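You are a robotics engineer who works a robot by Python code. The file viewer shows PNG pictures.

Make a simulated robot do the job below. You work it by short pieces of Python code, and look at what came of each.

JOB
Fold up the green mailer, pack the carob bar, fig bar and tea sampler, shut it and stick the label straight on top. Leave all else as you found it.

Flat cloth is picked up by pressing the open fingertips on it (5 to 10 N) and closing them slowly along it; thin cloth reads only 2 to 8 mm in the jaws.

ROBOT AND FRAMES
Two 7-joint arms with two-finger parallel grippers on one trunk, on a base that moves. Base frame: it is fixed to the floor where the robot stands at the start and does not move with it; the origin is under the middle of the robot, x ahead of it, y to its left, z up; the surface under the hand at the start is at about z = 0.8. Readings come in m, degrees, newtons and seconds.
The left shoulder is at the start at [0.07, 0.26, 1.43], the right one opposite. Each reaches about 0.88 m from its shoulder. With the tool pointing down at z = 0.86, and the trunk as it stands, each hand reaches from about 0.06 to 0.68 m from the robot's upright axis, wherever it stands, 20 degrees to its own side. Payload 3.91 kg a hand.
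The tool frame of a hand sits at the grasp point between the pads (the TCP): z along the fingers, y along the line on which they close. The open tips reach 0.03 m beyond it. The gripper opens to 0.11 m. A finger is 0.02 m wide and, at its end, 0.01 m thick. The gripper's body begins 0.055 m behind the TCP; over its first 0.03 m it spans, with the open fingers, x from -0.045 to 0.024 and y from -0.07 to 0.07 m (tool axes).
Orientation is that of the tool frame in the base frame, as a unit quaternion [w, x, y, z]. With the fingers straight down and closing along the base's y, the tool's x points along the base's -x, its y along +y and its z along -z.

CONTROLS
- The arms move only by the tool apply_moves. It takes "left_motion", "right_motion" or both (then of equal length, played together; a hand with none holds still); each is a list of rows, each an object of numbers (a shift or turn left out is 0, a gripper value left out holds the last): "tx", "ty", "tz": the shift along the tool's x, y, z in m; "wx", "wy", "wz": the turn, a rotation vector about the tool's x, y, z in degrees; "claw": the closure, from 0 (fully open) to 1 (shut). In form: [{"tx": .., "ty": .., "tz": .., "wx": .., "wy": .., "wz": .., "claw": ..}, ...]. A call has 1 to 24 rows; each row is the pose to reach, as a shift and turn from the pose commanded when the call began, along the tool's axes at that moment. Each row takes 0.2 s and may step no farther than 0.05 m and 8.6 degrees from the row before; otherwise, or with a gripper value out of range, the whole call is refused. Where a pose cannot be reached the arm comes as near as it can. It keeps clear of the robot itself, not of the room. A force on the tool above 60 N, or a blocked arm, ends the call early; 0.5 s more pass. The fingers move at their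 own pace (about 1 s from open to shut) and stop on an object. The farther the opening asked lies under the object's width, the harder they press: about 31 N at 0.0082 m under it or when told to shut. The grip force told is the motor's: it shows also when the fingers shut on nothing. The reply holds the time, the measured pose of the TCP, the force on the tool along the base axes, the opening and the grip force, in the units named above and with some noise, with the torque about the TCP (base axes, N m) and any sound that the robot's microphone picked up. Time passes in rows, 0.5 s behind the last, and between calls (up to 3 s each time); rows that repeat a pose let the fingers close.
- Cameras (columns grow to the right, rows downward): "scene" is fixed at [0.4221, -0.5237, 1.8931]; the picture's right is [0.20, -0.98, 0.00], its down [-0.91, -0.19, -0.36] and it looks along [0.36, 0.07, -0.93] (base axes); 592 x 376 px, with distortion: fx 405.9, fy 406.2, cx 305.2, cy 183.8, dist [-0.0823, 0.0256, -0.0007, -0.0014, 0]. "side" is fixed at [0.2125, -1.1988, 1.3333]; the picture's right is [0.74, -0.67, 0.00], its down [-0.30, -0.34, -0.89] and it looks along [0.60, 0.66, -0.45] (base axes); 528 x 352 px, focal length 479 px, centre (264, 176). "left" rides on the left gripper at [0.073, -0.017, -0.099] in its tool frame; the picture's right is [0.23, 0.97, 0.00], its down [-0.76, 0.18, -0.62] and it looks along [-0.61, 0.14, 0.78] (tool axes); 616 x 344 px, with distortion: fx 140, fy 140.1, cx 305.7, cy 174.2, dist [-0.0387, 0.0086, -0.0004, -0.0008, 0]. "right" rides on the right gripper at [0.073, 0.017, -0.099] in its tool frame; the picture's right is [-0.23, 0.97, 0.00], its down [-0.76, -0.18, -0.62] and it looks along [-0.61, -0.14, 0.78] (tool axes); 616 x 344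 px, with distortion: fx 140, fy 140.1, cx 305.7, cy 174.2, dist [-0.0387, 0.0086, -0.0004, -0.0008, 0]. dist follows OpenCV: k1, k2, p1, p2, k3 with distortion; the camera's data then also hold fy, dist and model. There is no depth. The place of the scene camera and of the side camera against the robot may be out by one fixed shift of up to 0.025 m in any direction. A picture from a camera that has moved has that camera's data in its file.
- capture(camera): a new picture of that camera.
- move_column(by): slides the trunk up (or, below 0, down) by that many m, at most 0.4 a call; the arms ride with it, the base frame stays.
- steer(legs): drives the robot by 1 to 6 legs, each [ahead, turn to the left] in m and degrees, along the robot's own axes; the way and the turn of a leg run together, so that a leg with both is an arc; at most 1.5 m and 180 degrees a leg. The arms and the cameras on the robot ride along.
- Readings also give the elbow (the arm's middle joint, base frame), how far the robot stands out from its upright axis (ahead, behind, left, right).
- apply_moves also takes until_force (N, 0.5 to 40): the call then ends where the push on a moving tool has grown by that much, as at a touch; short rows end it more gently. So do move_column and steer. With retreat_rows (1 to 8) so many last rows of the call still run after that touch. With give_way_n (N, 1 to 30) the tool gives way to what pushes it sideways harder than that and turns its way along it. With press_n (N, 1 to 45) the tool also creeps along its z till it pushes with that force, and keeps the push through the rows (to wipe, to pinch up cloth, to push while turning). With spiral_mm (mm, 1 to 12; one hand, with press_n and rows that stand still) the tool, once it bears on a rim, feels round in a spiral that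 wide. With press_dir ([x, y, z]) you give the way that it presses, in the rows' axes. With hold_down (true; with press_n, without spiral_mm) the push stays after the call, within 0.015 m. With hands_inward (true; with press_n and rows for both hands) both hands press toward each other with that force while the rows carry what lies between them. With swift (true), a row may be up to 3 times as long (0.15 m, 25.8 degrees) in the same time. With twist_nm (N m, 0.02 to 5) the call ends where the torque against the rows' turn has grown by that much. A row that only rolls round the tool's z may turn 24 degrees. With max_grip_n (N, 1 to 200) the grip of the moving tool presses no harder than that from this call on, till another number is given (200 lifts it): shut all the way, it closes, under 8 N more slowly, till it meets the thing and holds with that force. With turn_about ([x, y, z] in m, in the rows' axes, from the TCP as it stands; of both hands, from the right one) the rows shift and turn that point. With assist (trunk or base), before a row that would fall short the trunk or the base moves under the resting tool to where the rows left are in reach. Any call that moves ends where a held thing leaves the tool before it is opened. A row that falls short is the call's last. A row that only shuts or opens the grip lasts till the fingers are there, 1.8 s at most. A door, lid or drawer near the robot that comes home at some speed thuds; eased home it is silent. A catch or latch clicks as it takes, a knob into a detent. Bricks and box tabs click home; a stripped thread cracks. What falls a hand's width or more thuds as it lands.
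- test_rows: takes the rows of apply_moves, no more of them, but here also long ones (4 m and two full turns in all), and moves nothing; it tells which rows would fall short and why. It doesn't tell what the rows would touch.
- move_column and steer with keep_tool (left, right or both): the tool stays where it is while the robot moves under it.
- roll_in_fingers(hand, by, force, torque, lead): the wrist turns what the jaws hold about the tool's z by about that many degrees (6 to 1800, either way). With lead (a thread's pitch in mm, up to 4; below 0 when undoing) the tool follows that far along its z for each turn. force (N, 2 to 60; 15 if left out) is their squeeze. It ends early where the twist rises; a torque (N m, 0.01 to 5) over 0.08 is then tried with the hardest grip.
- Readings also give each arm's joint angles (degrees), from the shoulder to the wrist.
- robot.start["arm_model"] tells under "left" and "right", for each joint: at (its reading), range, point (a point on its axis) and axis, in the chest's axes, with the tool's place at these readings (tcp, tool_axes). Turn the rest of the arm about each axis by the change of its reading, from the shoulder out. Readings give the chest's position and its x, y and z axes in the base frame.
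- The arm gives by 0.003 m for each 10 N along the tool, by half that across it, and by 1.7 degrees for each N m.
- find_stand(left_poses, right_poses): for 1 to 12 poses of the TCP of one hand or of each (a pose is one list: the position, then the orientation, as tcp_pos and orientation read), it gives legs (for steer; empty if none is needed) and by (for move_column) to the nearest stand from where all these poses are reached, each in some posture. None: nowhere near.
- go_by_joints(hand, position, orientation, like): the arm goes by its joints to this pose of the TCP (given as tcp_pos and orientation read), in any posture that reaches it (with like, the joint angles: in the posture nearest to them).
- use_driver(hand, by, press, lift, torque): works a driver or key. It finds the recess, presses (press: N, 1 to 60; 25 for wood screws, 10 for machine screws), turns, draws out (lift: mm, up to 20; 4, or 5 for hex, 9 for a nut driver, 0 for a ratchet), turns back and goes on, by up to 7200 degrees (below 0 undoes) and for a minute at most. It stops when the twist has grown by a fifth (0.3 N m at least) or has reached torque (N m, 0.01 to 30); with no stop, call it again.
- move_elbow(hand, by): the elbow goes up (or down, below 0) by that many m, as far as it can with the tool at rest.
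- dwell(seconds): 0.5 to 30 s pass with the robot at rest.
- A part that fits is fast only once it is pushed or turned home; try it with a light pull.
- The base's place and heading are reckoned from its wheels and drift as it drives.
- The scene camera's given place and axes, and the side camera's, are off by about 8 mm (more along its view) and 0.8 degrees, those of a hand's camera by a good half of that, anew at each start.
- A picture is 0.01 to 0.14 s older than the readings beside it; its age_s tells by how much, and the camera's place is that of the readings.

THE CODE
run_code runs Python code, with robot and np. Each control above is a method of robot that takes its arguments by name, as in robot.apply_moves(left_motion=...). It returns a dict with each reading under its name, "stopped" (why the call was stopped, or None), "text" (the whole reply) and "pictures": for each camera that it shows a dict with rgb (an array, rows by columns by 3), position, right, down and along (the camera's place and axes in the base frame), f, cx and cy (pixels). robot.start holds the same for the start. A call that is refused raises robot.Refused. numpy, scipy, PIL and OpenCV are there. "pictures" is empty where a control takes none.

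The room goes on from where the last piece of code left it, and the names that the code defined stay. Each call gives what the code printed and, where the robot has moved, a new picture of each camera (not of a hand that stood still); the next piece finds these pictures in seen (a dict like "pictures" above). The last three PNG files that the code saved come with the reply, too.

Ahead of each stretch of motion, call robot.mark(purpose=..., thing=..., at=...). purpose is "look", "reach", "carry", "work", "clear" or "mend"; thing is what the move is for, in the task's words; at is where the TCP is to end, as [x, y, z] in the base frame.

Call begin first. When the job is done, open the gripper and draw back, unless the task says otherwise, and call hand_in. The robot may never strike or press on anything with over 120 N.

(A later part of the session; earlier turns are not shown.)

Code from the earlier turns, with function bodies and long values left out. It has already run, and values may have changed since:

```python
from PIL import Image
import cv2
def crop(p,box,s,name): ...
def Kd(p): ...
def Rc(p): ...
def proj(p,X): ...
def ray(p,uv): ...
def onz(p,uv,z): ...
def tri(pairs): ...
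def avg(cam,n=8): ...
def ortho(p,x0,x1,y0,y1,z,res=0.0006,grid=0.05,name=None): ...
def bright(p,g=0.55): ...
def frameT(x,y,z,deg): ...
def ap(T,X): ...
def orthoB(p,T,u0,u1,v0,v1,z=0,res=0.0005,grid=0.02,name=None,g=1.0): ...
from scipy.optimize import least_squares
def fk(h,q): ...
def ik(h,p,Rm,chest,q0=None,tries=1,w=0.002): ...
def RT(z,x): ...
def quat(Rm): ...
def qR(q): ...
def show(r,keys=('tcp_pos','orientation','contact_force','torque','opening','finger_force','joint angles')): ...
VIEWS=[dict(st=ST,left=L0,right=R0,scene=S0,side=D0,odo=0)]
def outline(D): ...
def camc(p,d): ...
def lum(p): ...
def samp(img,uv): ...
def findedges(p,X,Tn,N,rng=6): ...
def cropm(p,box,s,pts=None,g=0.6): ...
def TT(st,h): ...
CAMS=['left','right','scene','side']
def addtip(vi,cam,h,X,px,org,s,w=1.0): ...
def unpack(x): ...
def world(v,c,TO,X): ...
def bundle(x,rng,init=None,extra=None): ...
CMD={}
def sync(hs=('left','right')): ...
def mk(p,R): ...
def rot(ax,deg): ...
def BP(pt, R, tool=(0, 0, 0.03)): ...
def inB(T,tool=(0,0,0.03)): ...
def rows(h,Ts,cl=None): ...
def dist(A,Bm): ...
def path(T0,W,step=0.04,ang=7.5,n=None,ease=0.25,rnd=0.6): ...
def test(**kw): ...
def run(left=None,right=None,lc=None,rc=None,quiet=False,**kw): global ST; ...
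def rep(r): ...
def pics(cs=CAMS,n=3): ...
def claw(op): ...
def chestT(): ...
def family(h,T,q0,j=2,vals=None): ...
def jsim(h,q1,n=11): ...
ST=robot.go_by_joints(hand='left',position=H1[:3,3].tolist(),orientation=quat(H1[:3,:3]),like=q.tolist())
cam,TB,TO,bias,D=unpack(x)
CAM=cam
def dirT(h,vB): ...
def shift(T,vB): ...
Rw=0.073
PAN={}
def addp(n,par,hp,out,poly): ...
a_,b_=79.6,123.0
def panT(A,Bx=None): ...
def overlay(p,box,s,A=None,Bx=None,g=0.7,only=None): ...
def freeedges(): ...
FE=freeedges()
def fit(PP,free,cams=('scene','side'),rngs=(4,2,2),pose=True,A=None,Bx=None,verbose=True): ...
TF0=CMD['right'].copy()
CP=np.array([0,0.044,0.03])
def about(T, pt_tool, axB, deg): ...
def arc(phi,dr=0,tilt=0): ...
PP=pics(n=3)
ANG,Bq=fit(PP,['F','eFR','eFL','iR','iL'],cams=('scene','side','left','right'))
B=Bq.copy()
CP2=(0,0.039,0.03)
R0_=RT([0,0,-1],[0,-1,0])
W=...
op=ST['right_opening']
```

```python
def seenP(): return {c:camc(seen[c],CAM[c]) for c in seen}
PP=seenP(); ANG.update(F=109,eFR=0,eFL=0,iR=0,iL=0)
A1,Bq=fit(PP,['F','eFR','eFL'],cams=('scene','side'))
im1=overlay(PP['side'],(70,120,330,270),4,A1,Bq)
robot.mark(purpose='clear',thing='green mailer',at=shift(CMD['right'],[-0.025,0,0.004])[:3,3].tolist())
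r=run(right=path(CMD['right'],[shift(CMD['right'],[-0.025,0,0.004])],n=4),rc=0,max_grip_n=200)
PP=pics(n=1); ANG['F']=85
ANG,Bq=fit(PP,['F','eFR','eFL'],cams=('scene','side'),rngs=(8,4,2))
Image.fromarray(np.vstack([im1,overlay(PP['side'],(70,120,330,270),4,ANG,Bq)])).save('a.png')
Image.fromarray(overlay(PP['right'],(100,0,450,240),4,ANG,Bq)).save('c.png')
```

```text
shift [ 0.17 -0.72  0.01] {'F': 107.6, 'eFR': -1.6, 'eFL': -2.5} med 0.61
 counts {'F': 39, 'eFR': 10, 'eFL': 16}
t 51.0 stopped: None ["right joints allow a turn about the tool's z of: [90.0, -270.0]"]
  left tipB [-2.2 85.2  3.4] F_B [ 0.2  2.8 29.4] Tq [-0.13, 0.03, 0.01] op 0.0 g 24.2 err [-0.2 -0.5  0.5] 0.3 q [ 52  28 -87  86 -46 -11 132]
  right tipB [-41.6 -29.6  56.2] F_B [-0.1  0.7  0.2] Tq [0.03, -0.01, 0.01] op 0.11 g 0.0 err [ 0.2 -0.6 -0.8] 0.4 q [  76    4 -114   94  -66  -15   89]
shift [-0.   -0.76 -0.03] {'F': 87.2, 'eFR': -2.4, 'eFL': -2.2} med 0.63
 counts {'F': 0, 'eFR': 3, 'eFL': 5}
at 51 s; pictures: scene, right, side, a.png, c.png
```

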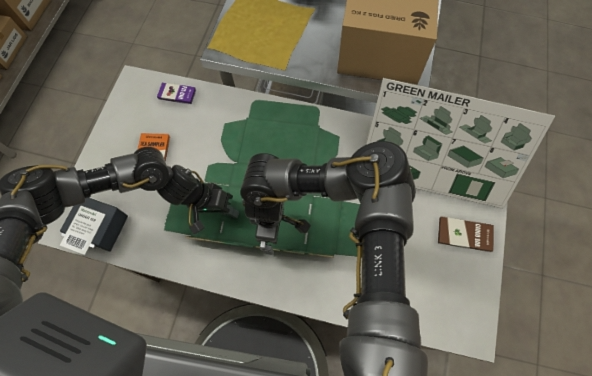

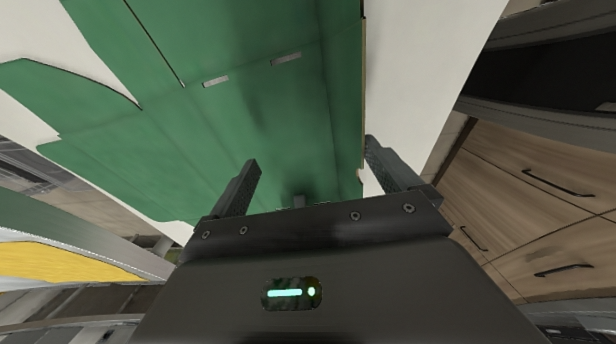

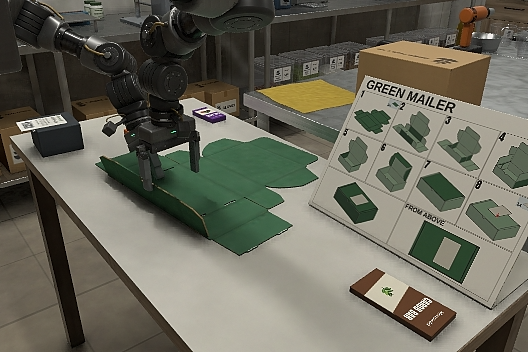

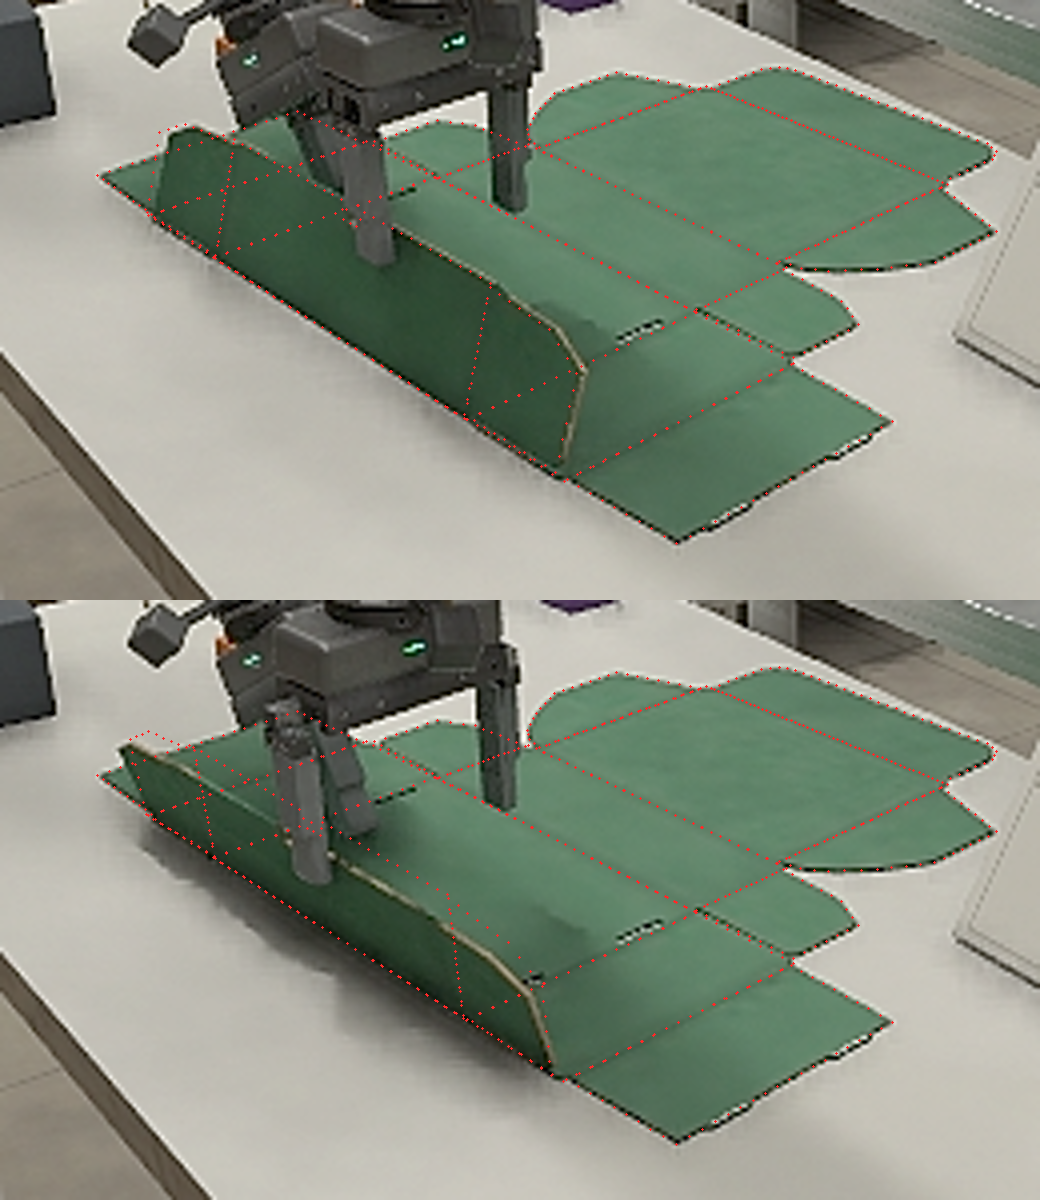

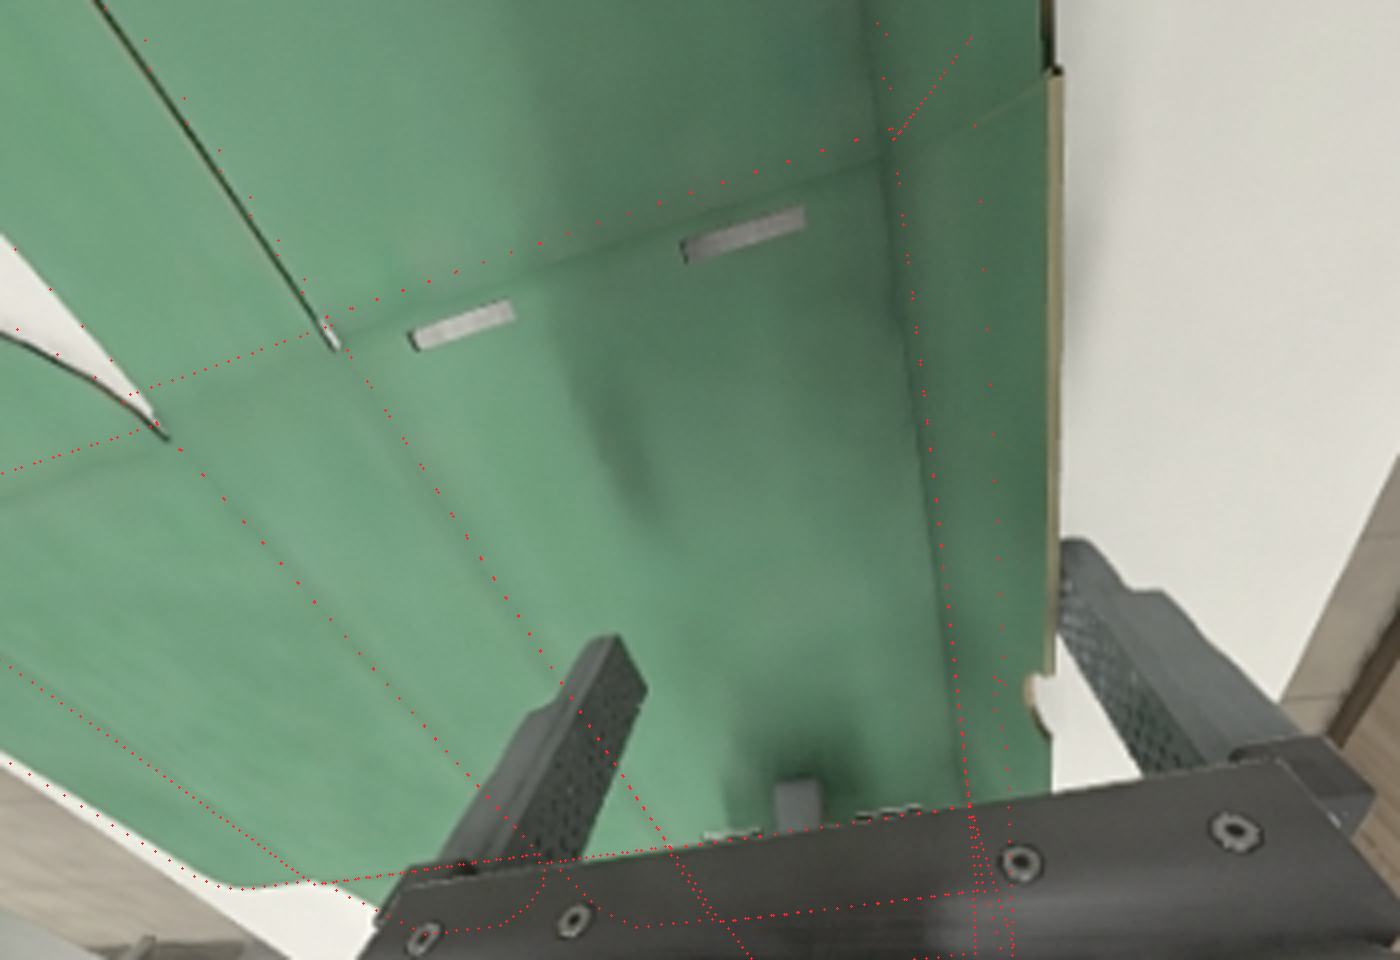

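```python
TH=0.0016
def mask(p,T,ss=2):
    H,W=p['rgb'].shape[:2]; m=np.zeros((H*ss,W*ss),np.uint8)
    for n,(par,hp,out,poly) in PAN.items():
        pts=np.concatenate([np.linspace(poly[i],poly[(i+1)%len(poly)],8,endpoint=False) for i in range(len(poly))])
        X=ap(T[n],np.c_[pts,np.zeros(len(pts))]); c=(X-p['position'])@Rc(p).T
        ok=(c[:,2]>0.01)&(np.hypot(c[:,0],c[:,1])<3.2*c[:,2])
        if ok.sum()>2: cv2.fillPoly(m,[np.round((proj(p,X[ok])+.5)*ss-.5).astype(np.int32)],1)
    return m
NM=np.array([e[0] for e in FE]); P0=np.array([e[1] for e in FE]); T0_=np.array([e[2] for e in FE]); N0=np.array([e[3] for e in FE])
def epts(T):
    M=np.array([T[n] for n in NM]); f=lambda v:np.einsum('nij,nj->ni',M[:,:3,:3],v)
    return f(P0)+M[:,:3,3],f(T0_),f(N0),M[:,:3,2]
def visible(p,T,X):
    vis=np.ones(len(X),bool); o=p['position']
    for n,(par,hp,out,poly) in PAN.items():
        Ti=np.linalg.inv(T[n]); a=ap(Ti,o); b=ap(Ti,X); den=a[2]-b[:,2]; t=a[2]/np.where(abs(den)<1e-9,1e-9,den)
        q=a+(b-a)*t[:,None]; cand=np.where((t>0)&((1-t)*np.linalg.norm(b-a,axis=1)>0.004)&(NM!=n))[0]
        pl=(poly*1000).astype(np.float32)
        for i in cand:
            if cv2.pointPolygonTest(pl,(float(q[i,0]*1000),float(q[i,1]*1000)),False)>0: vis[i]=False
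    return vis
def fitpose(PP,cams=('scene','side'),A=None,Bx=None,use=None,rngs=(4,2),free=(),verbose=True):
    A=dict(A or ANG); Bx=B.copy() if Bx is None else Bx; free=list(free)
    def model(z):
        A2=dict(A); A2.update(zip(free,z[3:])); Bq=Bx@frameT(z[0]/1000,z[1]/1000,0,z[2]); return A2,Bq,panT(A2,Bq)
    z=np.r_[0,0,0,[A[k] for k in free]].astype(float); z0=z.copy()
    for rg in rngs:
        T=model(z)[2]; X,Tn,N,Z=epts(T); obs=[]
        for c in cams:
            p=PP[c]; m=mask(p,T); uv=proj(p,X); t=proj(p,X+Tn*.002)-uv; t/=np.linalg.norm(t,axis=1,keepdims=True)+1e-9
            n=np.c_[t[:,1],-t[:,0]]; n*=np.sign(np.sum(n*(proj(p,X+N*0.002)-uv),1))[:,None]
            ok=np.ones(len(X),bool) if use is None else np.isin(NM,use)
            for d in(1.5,3,5): ok&=samp(m,(uv+n*d+.5)*2-.5)==0
            idx=np.where(ok)[0]; e=findedges(p,X[idx],Tn[idx],N[idx],rg)
            if e: obs.append((c,idx[[a[0] for a in e]],np.array([a[1] for a in e]),np.array([a[2] for a in e])))
        def res(z):
            X,_,_,Z=epts(model(z)[2]); R=[]
            for c,i,uv,n in obs:
                d=np.maximum(np.sum((proj(PP[c],X[i])-uv)*n,1),np.sum((proj(PP[c],X[i]-Z[i]*TH)-uv)*n,1))
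                R.append((d-BIAS[c])/0.4)
            return np.concatenate(R+[(z-z0)/20])
        s=least_squares(res,z,loss='cauchy'); z=s.x
    A2,Bq,T=model(z)
    if verbose: print(cams,'shift',z[:3].round(2),{k:(round(float(A2[k]),1),sum(int(np.sum(NM[o[1]]==k)) for o in obs)) for k in free},'med',np.median(abs(s.fun)).round(2),'mean',np.mean(np.clip(s.fun,-2,2)).round(2),[len(o[1]) for o in obs])
    return A2,Bq
BIAS=dict(left=0.2,right=0.1,scene=0.15,side=-0.05)
Z0={k:0. for k in ANG}
for vi in(1,2,4):
    for c in CAMS:
        if c in VIEWS[vi]: print(vi,end=' '); fitpose({c:camc(VIEWS[vi][c],CAM[c])},(c,),Z0,TB)
PP=pics(n=2); ANG.update(F=78,eFR=0,eFL=0)
for c in CAMS: fitpose(PP,(c,),ANG,B,use=[k for k in ANG if k not in('F','eFR','eFL')],rngs=(6,3,2))
def grad(p):
    a=cv2.GaussianBlur(np.log(p['rgb'].astype(np.float32)+12),(0,0),0.7)
    return [(cv2.Sobel(a[...,k],cv2.CV_32F,1,0)/8,cv2.Sobel(a[...,k],cv2.CV_32F,0,1)/8) for k in range(3)]
def scan(PP,key,vals,cams=('scene','side'),use=None,A=None,Bx=None):
    A=dict(A or ANG); use=use or [key]; out={c:[] for c in cams}; G={c:grad(PP[c]) for c in cams}
    par,hp,o,_=PAN[key]; sel=np.isin(NM,use)&(abs((P0[:,:2]-hp)@o)>0.02)
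    for v in vals:
        A[key]=v; T=panT(A,Bx); X,Tn,N,Z=epts(T); X=X-Z*TH/2
        for c in cams:
            p=PP[c]; x=X[sel]; uv=proj(p,x); t=proj(p,x+Tn[sel]*.002)-uv; t/=np.linalg.norm(t,axis=1,keepdims=True)+1e-9
            H,W=p['rgb'].shape[:2]; ins=(uv[:,0]>2)&(uv[:,0]<W-2)&(uv[:,1]>2)&(uv[:,1]<H-2)
            sc=0
            for d in(-.7,0,.7):
                q=uv+d*np.c_[t[:,1],-t[:,0]]
                sc=sc+np.minimum(0.25,sum(abs(samp(gx,q)*t[:,1]-samp(gy,q)*t[:,0])-abs(samp(gx,q)*t[:,0]+samp(gy,q)*t[:,1]) for gx,gy in G[c]))
            out[c].append(float(np.sum(sc*ins)))
    tot=sum(np.array(a) for a in out.values())
    print(key,{c:(float(vals[int(np.argmax(a))]),round(max(a),1)) for c,a in out.items()},'all',vals[int(np.argmax(tot))])
    return float(vals[int(np.argmax(tot))])
scan(PP,'F',np.arange(60,125,.5),CAMS,['F','eFR','eFL'])
```

```text
1 ('left',) shift [ 0.09  0.08 -0.06] {} med 0.36 mean 0.12 [67]
1 ('right',) shift [-0.86 -0.2   0.14] {} med 0.33 mean 0.08 [50]
1 ('scene',) shift [-0.1  -0.03 -0.  ] {} med 0.24 mean 0.09 [124]
1 ('side',) shift [0.62 1.21 0.01] {} med 0.16 mean -0.07 [126]
2 ('left',) shift [-0.43  0.04 -0.01] {} med 0.38 mean -0.37 [49]
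2 ('right',) shift [0.09 0.46 0.1 ] {} med 0.34 mean -0.37 [42]
4 ('left',) shift [ 0.07 -0.85 -0.04] {} med 0.53 mean -0.65 [35]
4 ('right',) shift [-0.27  0.63  0.09] {} med 0.28 mean -0.16 [24]
('left',) shift [ 1.69  1.78 -0.22] {} med 0.26 mean 0.37 [22]
('right',) shift [-2.31 -0.01  0.92] {} med 0.78 mean 0.83 [30]
('scene',) shift [0.78 0.36 0.04] {} med 0.47 mean 0.46 [66]
('side',) shift [ 0.4  -0.84  0.03] {} med 0.26 mean 0.19 [73]
F {'left': (93.0, 7.1), 'right': (79.5, 3.1), 'scene': (81.0, 26.1), 'side': (74.0, 21.1)} all 80.0
at 51 s; pictures: none, as the robot has not moved
```

```python
p4=camc(VIEWS[4]['right'],CAM['right'])
a=orthoB(p4,TB,-0.17,0.17,-0.24,0.0,res=0.0003,grid=0.02,g=0.8)
b=orthoB(PP['right'],B,-0.17,0.17,-0.24,0.0,res=0.0003,grid=0.02,g=0.8)
Image.fromarray(np.hstack([a,b])).save('a.png')
p4=camc(VIEWS[4]['left'],CAM['left'])
a=orthoB(p4,TB,-0.17,0.17,0.05,0.29,res=0.0003,grid=0.02,g=0.8)
b=orthoB(PP['left'],B,-0.17,0.17,0.05,0.29,res=0.0003,grid=0.02,g=0.8)
Image.fromarray(np.hstack([a,b])).save('b.png')
print(B[:3,3],TB[:3,3],ST['robot x, y, heading'],ST['chest position'],ST['chest axes'])
```

```text
[ 0.7105 -0.3638  0.8015] [ 0.7079 -0.363   0.7995] [0.2484, -0.3721, 2.4] [0.2457, -0.3722, 1.3512] [[0.9991, 0.0426, 0.0022], [-0.0426, 0.9991, 0.0], [-0.0022, -0.0001, 1.0]]
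at 51 s; pictures: a.png, b.png
```

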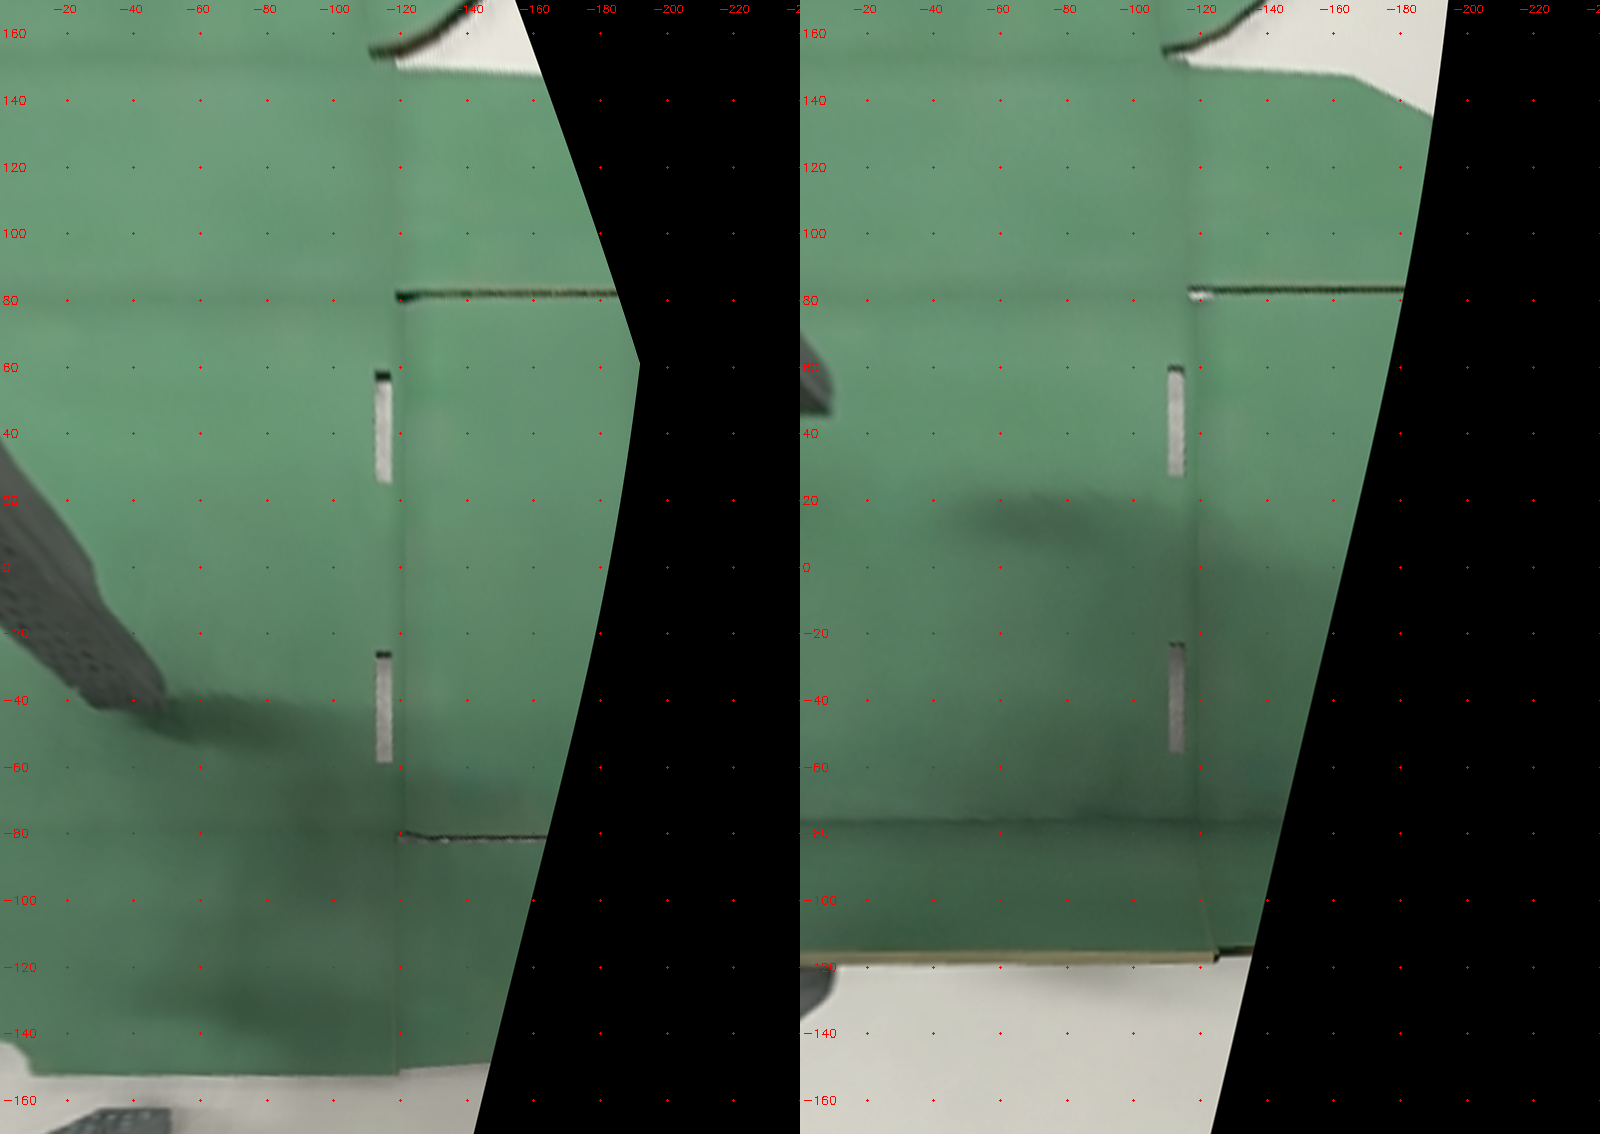

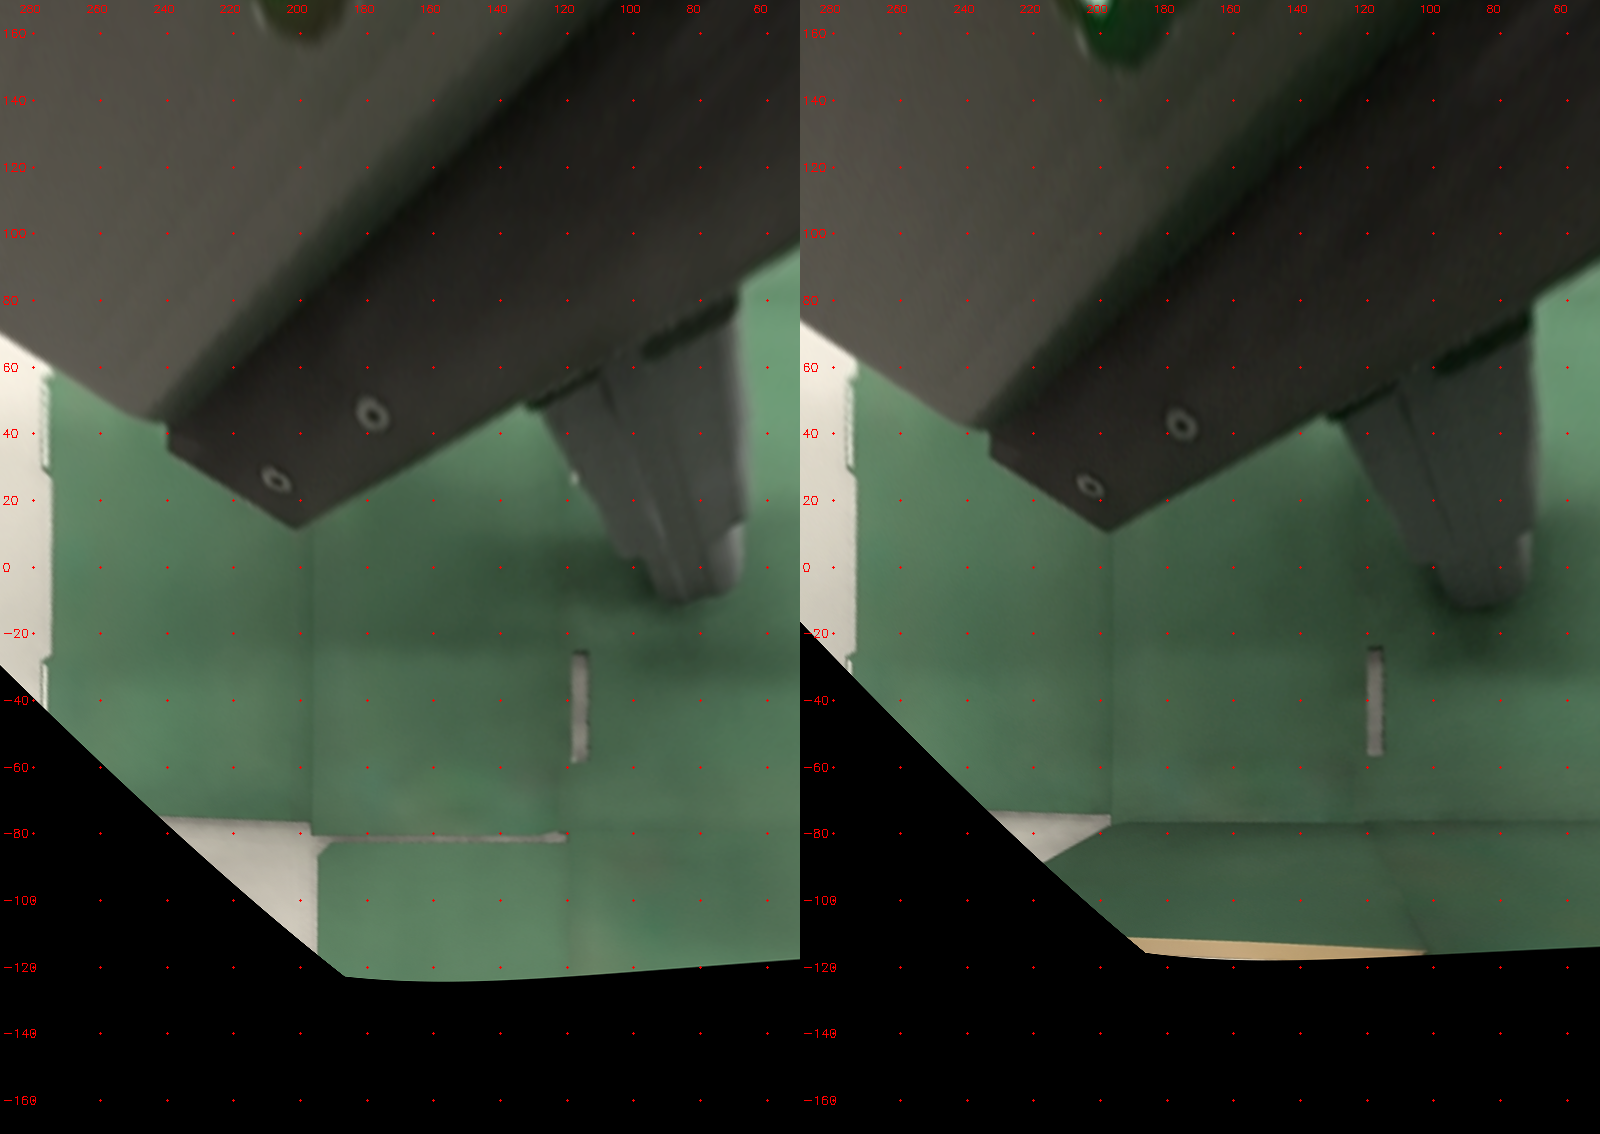

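```python
PT=(0,0.055,0.03)
W=[BP([u,-0.029,z],R0_,PT) for u,z in((-0.086,0.056),(-0.072,0.055),(-0.060,0.053),(-0.051,0.051),(-0.0455,0.050),(-0.043,0.050))]
Wb=[BP([u,-0.029,z],R0_,PT) for u,z in((-0.048,0.051),(-0.060,0.054),(-0.075,0.058),(-0.088,0.063),(-0.093,0.066))]
robot.mark(purpose='work',thing='green mailer',at=W[-1][:3,3].tolist())
r=run(right=W); PP=seenP()
# finer model: real crease places
B=shift(B,[0.0023,0.0012,0])
for s,n in((1,'L'),(-1,'R')):
    for t,m in((-1,'F'),(1,'K')):
        addp('e'+m+n,m,(0,s*119.3),(0,s),[(t*82,s*119.3),(t*150.3,s*119.3),(t*147,s*169.5),(t*134,s*195.5),(t*83,s*195.5)])
    addp('s'+n,'floor',(0,s*121.5),(0,s),[(-80,s*121.5),(80,s*121.5),(80,s*199),(-80,s*199)])
    addp('i'+n,'s'+n,(0,s*199),(0,s),[(-77,s*199),(77,s*199),(74,s*275),(-74,s*275)])
addp('floor',None,(0,0),(0,0),[(-a_,-121.5),(a_,-121.5),(a_,121.5),(-a_,121.5)])
addp('F','floor',(-a_,0),(-1,0),[(-a_,-119.3),(-a_,119.3),(-152.5,119.3),(-152.5,11),(-143,6),(-143,-6),(-152.5,-11),(-152.5,-119.3)])
addp('K','floor',(a_,0),(1,0),[(a_,-119.3),(a_,119.3),(152.7,119.3),(152.7,-119.3)])
FE=freeedges(); NM=np.array([e[0] for e in FE]); P0=np.array([e[1] for e in FE]); T0_=np.array([e[2] for e in FE]); N0=np.array([e[3] for e in FE])
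scan(PP,'F',np.arange(100,135,.5),('scene','side','right'),['F','eFR','eFL'])
robot.mark(purpose='clear',thing='green mailer',at=Wb[-1][:3,3].tolist())
r=run(right=Wb); PP=pics(n=1)
ANG['F']=scan(PP,'F',np.arange(70,110,.5),('scene','side','right'),['F','eFR','eFL'])
Image.fromarray(overlay(PP['side'],(70,120,330,270),5)).save('a.png')
Image.fromarray(overlay(PP['right'],(100,0,450,240),4)).save('c.png')
print(onz(PP['scene'],[[265,375],[200,375],[330,375]],0.8))
```

```text
t 52.6 stopped: None ["right joints allow a turn about the tool's z of: [100.0, -270.0]"]
  left tipB [-2.2 85.2  3.4] F_B [ 0.5  2.6 28.9] Tq [-0.16, 0.03, 0.0] op 0.0 g 24.4 err [-0.2 -0.5  0.5] 0.1 q [ 52  28 -87  86 -46 -11 132]
  right tipB [  9.2 -28.4  51.6] F_B [-4.4  0.2  0.2] Tq [-0.04, 0.17, 0.03] op 0.11 g 0.5 err [-2.8  0.6  1.6] 0.3 q [  77    2 -114   81  -64   -9   78]
F {'scene': (123.0, 5.6), 'side': (134.5, 2.9), 'right': (115.0, 0.3)} all 127.5
t 54.6 stopped: None ["right joints allow a turn about the tool's z of: [90.0, -270.0]"]
  left tipB [-4.5 84.   3.4] F_B [-1.2  3.7 28.3] Tq [-0.13, 0.04, 0.01] op 0.0 g 24.3 err [-0.1 -0.5  0.5] 0.1 q [ 52  28 -87  86 -46 -10 132]
  right tipB [-40.8 -29.2  64.5] F_B [-0.  -0.3 -0.8] Tq [0.0, -0.02, 0.0] op 0.11 g 0.0 err [-0.8  1.1 -1.5] 0.5 q [  77    4 -113   94  -67  -14   89]
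F {'scene': (83.5, 21.9), 'side': (78.5, 23.7), 'right': (83.0, 7.1)} all 81.0
[[ 0.3194 -0.4532  0.8   ]
 [ 0.2861 -0.296   0.8   ]
 [ 0.3509 -0.6098  0.8   ]]
at 55 s; pictures: scene, right, side, a.png, c.png
```

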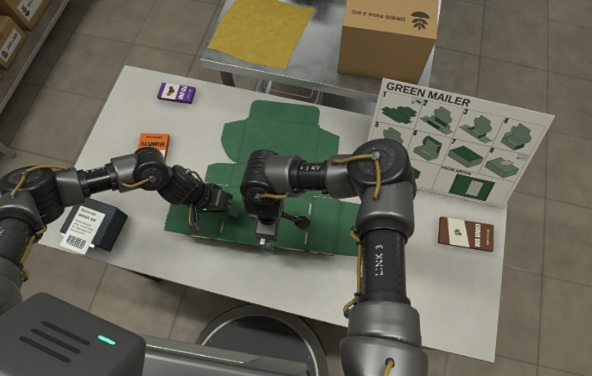

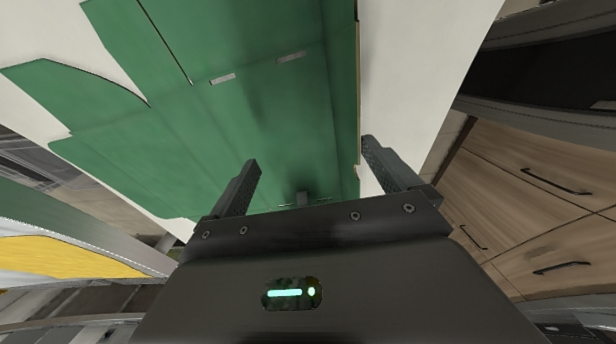

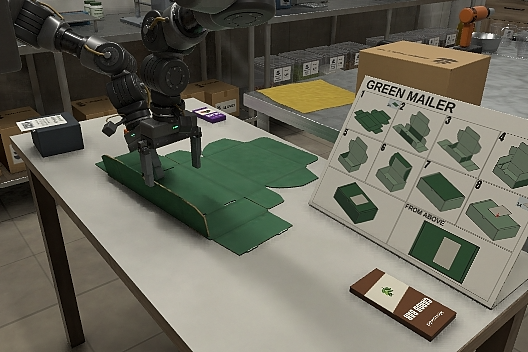

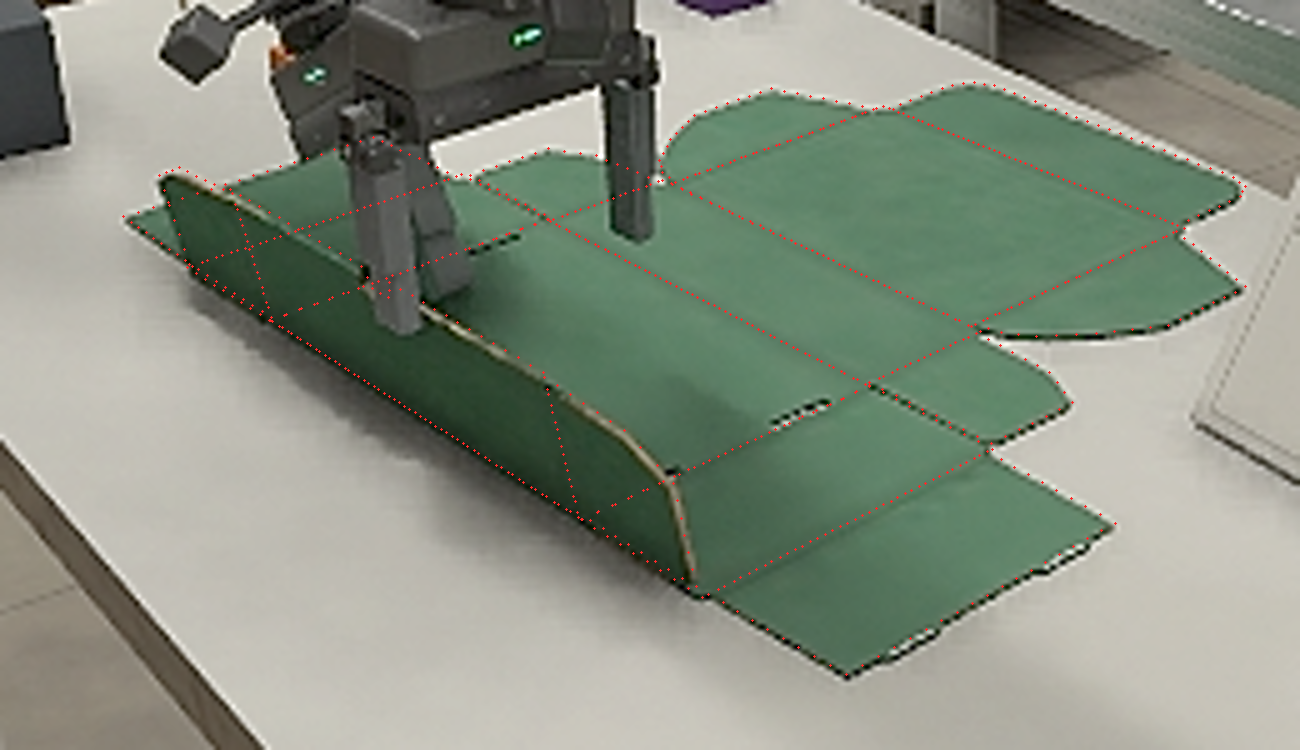

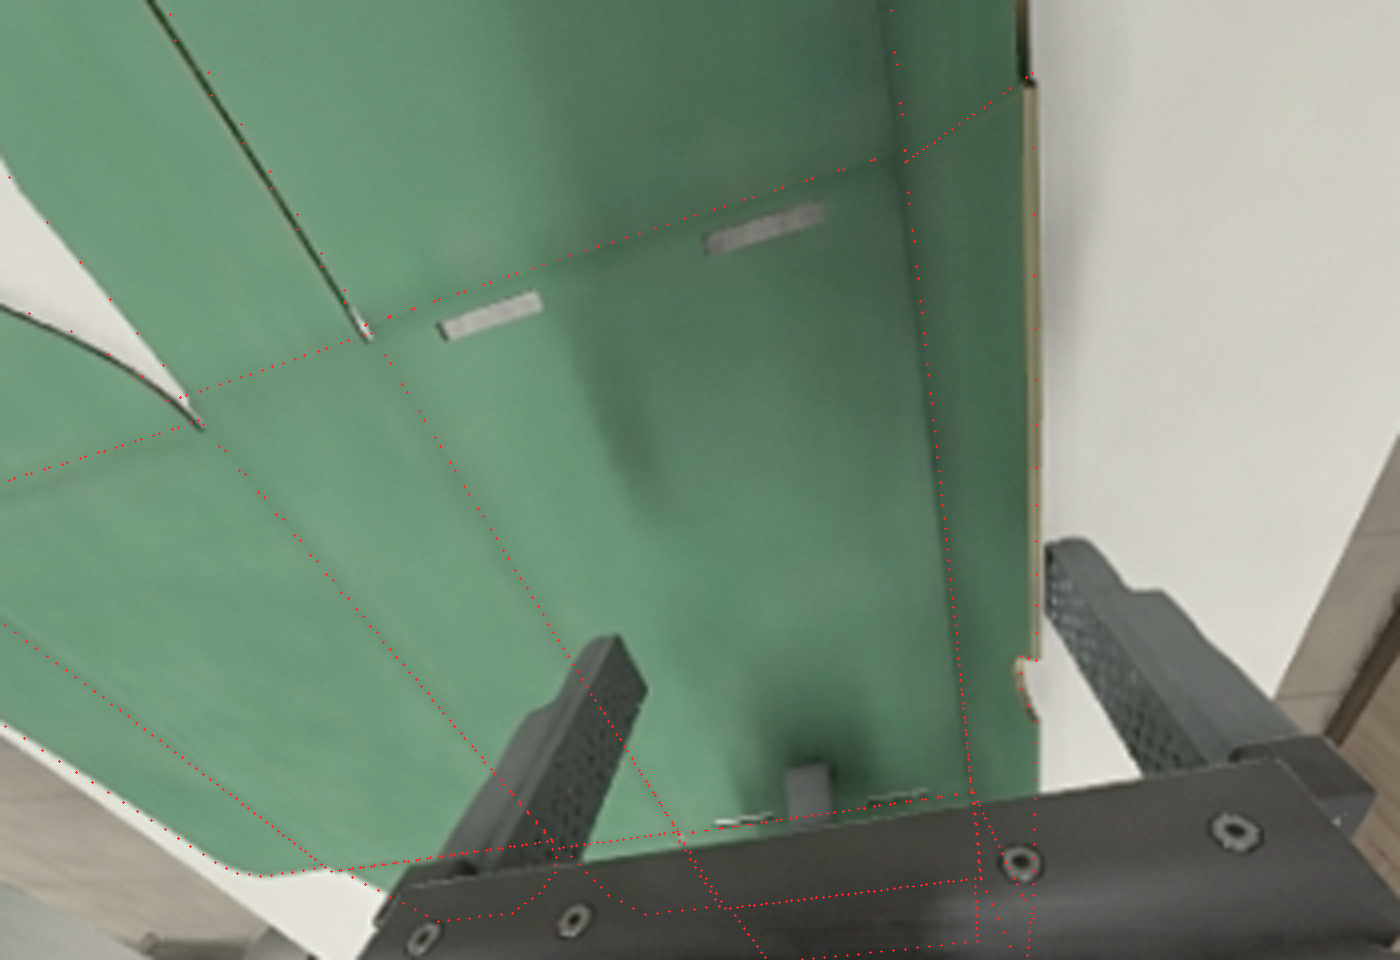

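```python
def fw(th,s=0.062,ex=0):
    a=np.radians(th-90); return BP([-0.0796+s*np.sin(a)-0.002*np.cos(a)+ex*np.cos(a),-0.030,s*np.cos(a)+0.002*np.sin(a)-ex*np.sin(a)],R0_,PT)
W=[fw(t,ex=0.0025) for t in(88,102,115,126,135,140,141,141)]
robot.mark(purpose='work',thing='green mailer',at=W[-1][:3,3].tolist())
r=run(right=W); PP=seenP(); 
Wb=[fw(t) for t in(134,120,104,90)]+[BP([-0.093,-0.030,0.066],R0_,PT)]
robot.mark(purpose='clear',thing='green mailer',at=Wb[-1][:3,3].tolist())
r=run(right=Wb); PP=pics(n=1)
ANG['F']=scan(PP,'F',np.arange(70,110,.5),('scene','side','right'),['F','eFR','eFL'])
Image.fromarray(overlay(PP['side'],(70,120,330,270),5)).save('a.png')
Image.fromarray(overlay(PP['right'],(100,0,450,240),4)).save('c.png')
```

```text
t 56.3 stopped: None ["right joints allow a turn about the tool's z of: [110.0, -260.0]"]
  left tipB [-4.4 83.9  3.4] F_B [ 1.6  3.1 27.3] Tq [-0.11, -0.02, -0.02] op 0.0 g 24.2 err [-0.2 -0.6  0.5] 0.3 q [ 52  28 -87  86 -46 -11 131]
  right tipB [ 20.5 -29.9  41.5] F_B [-5.2  0.   7.2] Tq [-0.07, 0.61, 0.03] op 0.11 g 0.0 err [-3.   0.1  2.9] 0.8 q [  76    1 -114   75  -63   -7   74]
t 58.1 stopped: None ["right joints allow a turn about the tool's z of: [90.0, -270.0]"]
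  left tipB [-4.4 84.   3.4] F_B [ 0.1  3.1 28. ] Tq [-0.12, 0.01, -0.01] op 0.0 g 24.2 err [-0.2 -0.5  0.5] 0.3 q [ 52  28 -87  86 -46 -10 131]
  right tipB [-38.6 -30.9  65. ] F_B [-0.2  0.   0.3] Tq [-0.02, -0.02, 0.02] op 0.11 g 0.1 err [-0.9 -0.9 -1. ] 0.6 q [  77    4 -113   94  -67  -15   88]
F {'scene': (79.5, 38.3), 'side': (91.5, 26.3), 'right': (94.5, 10.3)} all 91.5
at 58 s; pictures: scene, side, a.png, c.png
```

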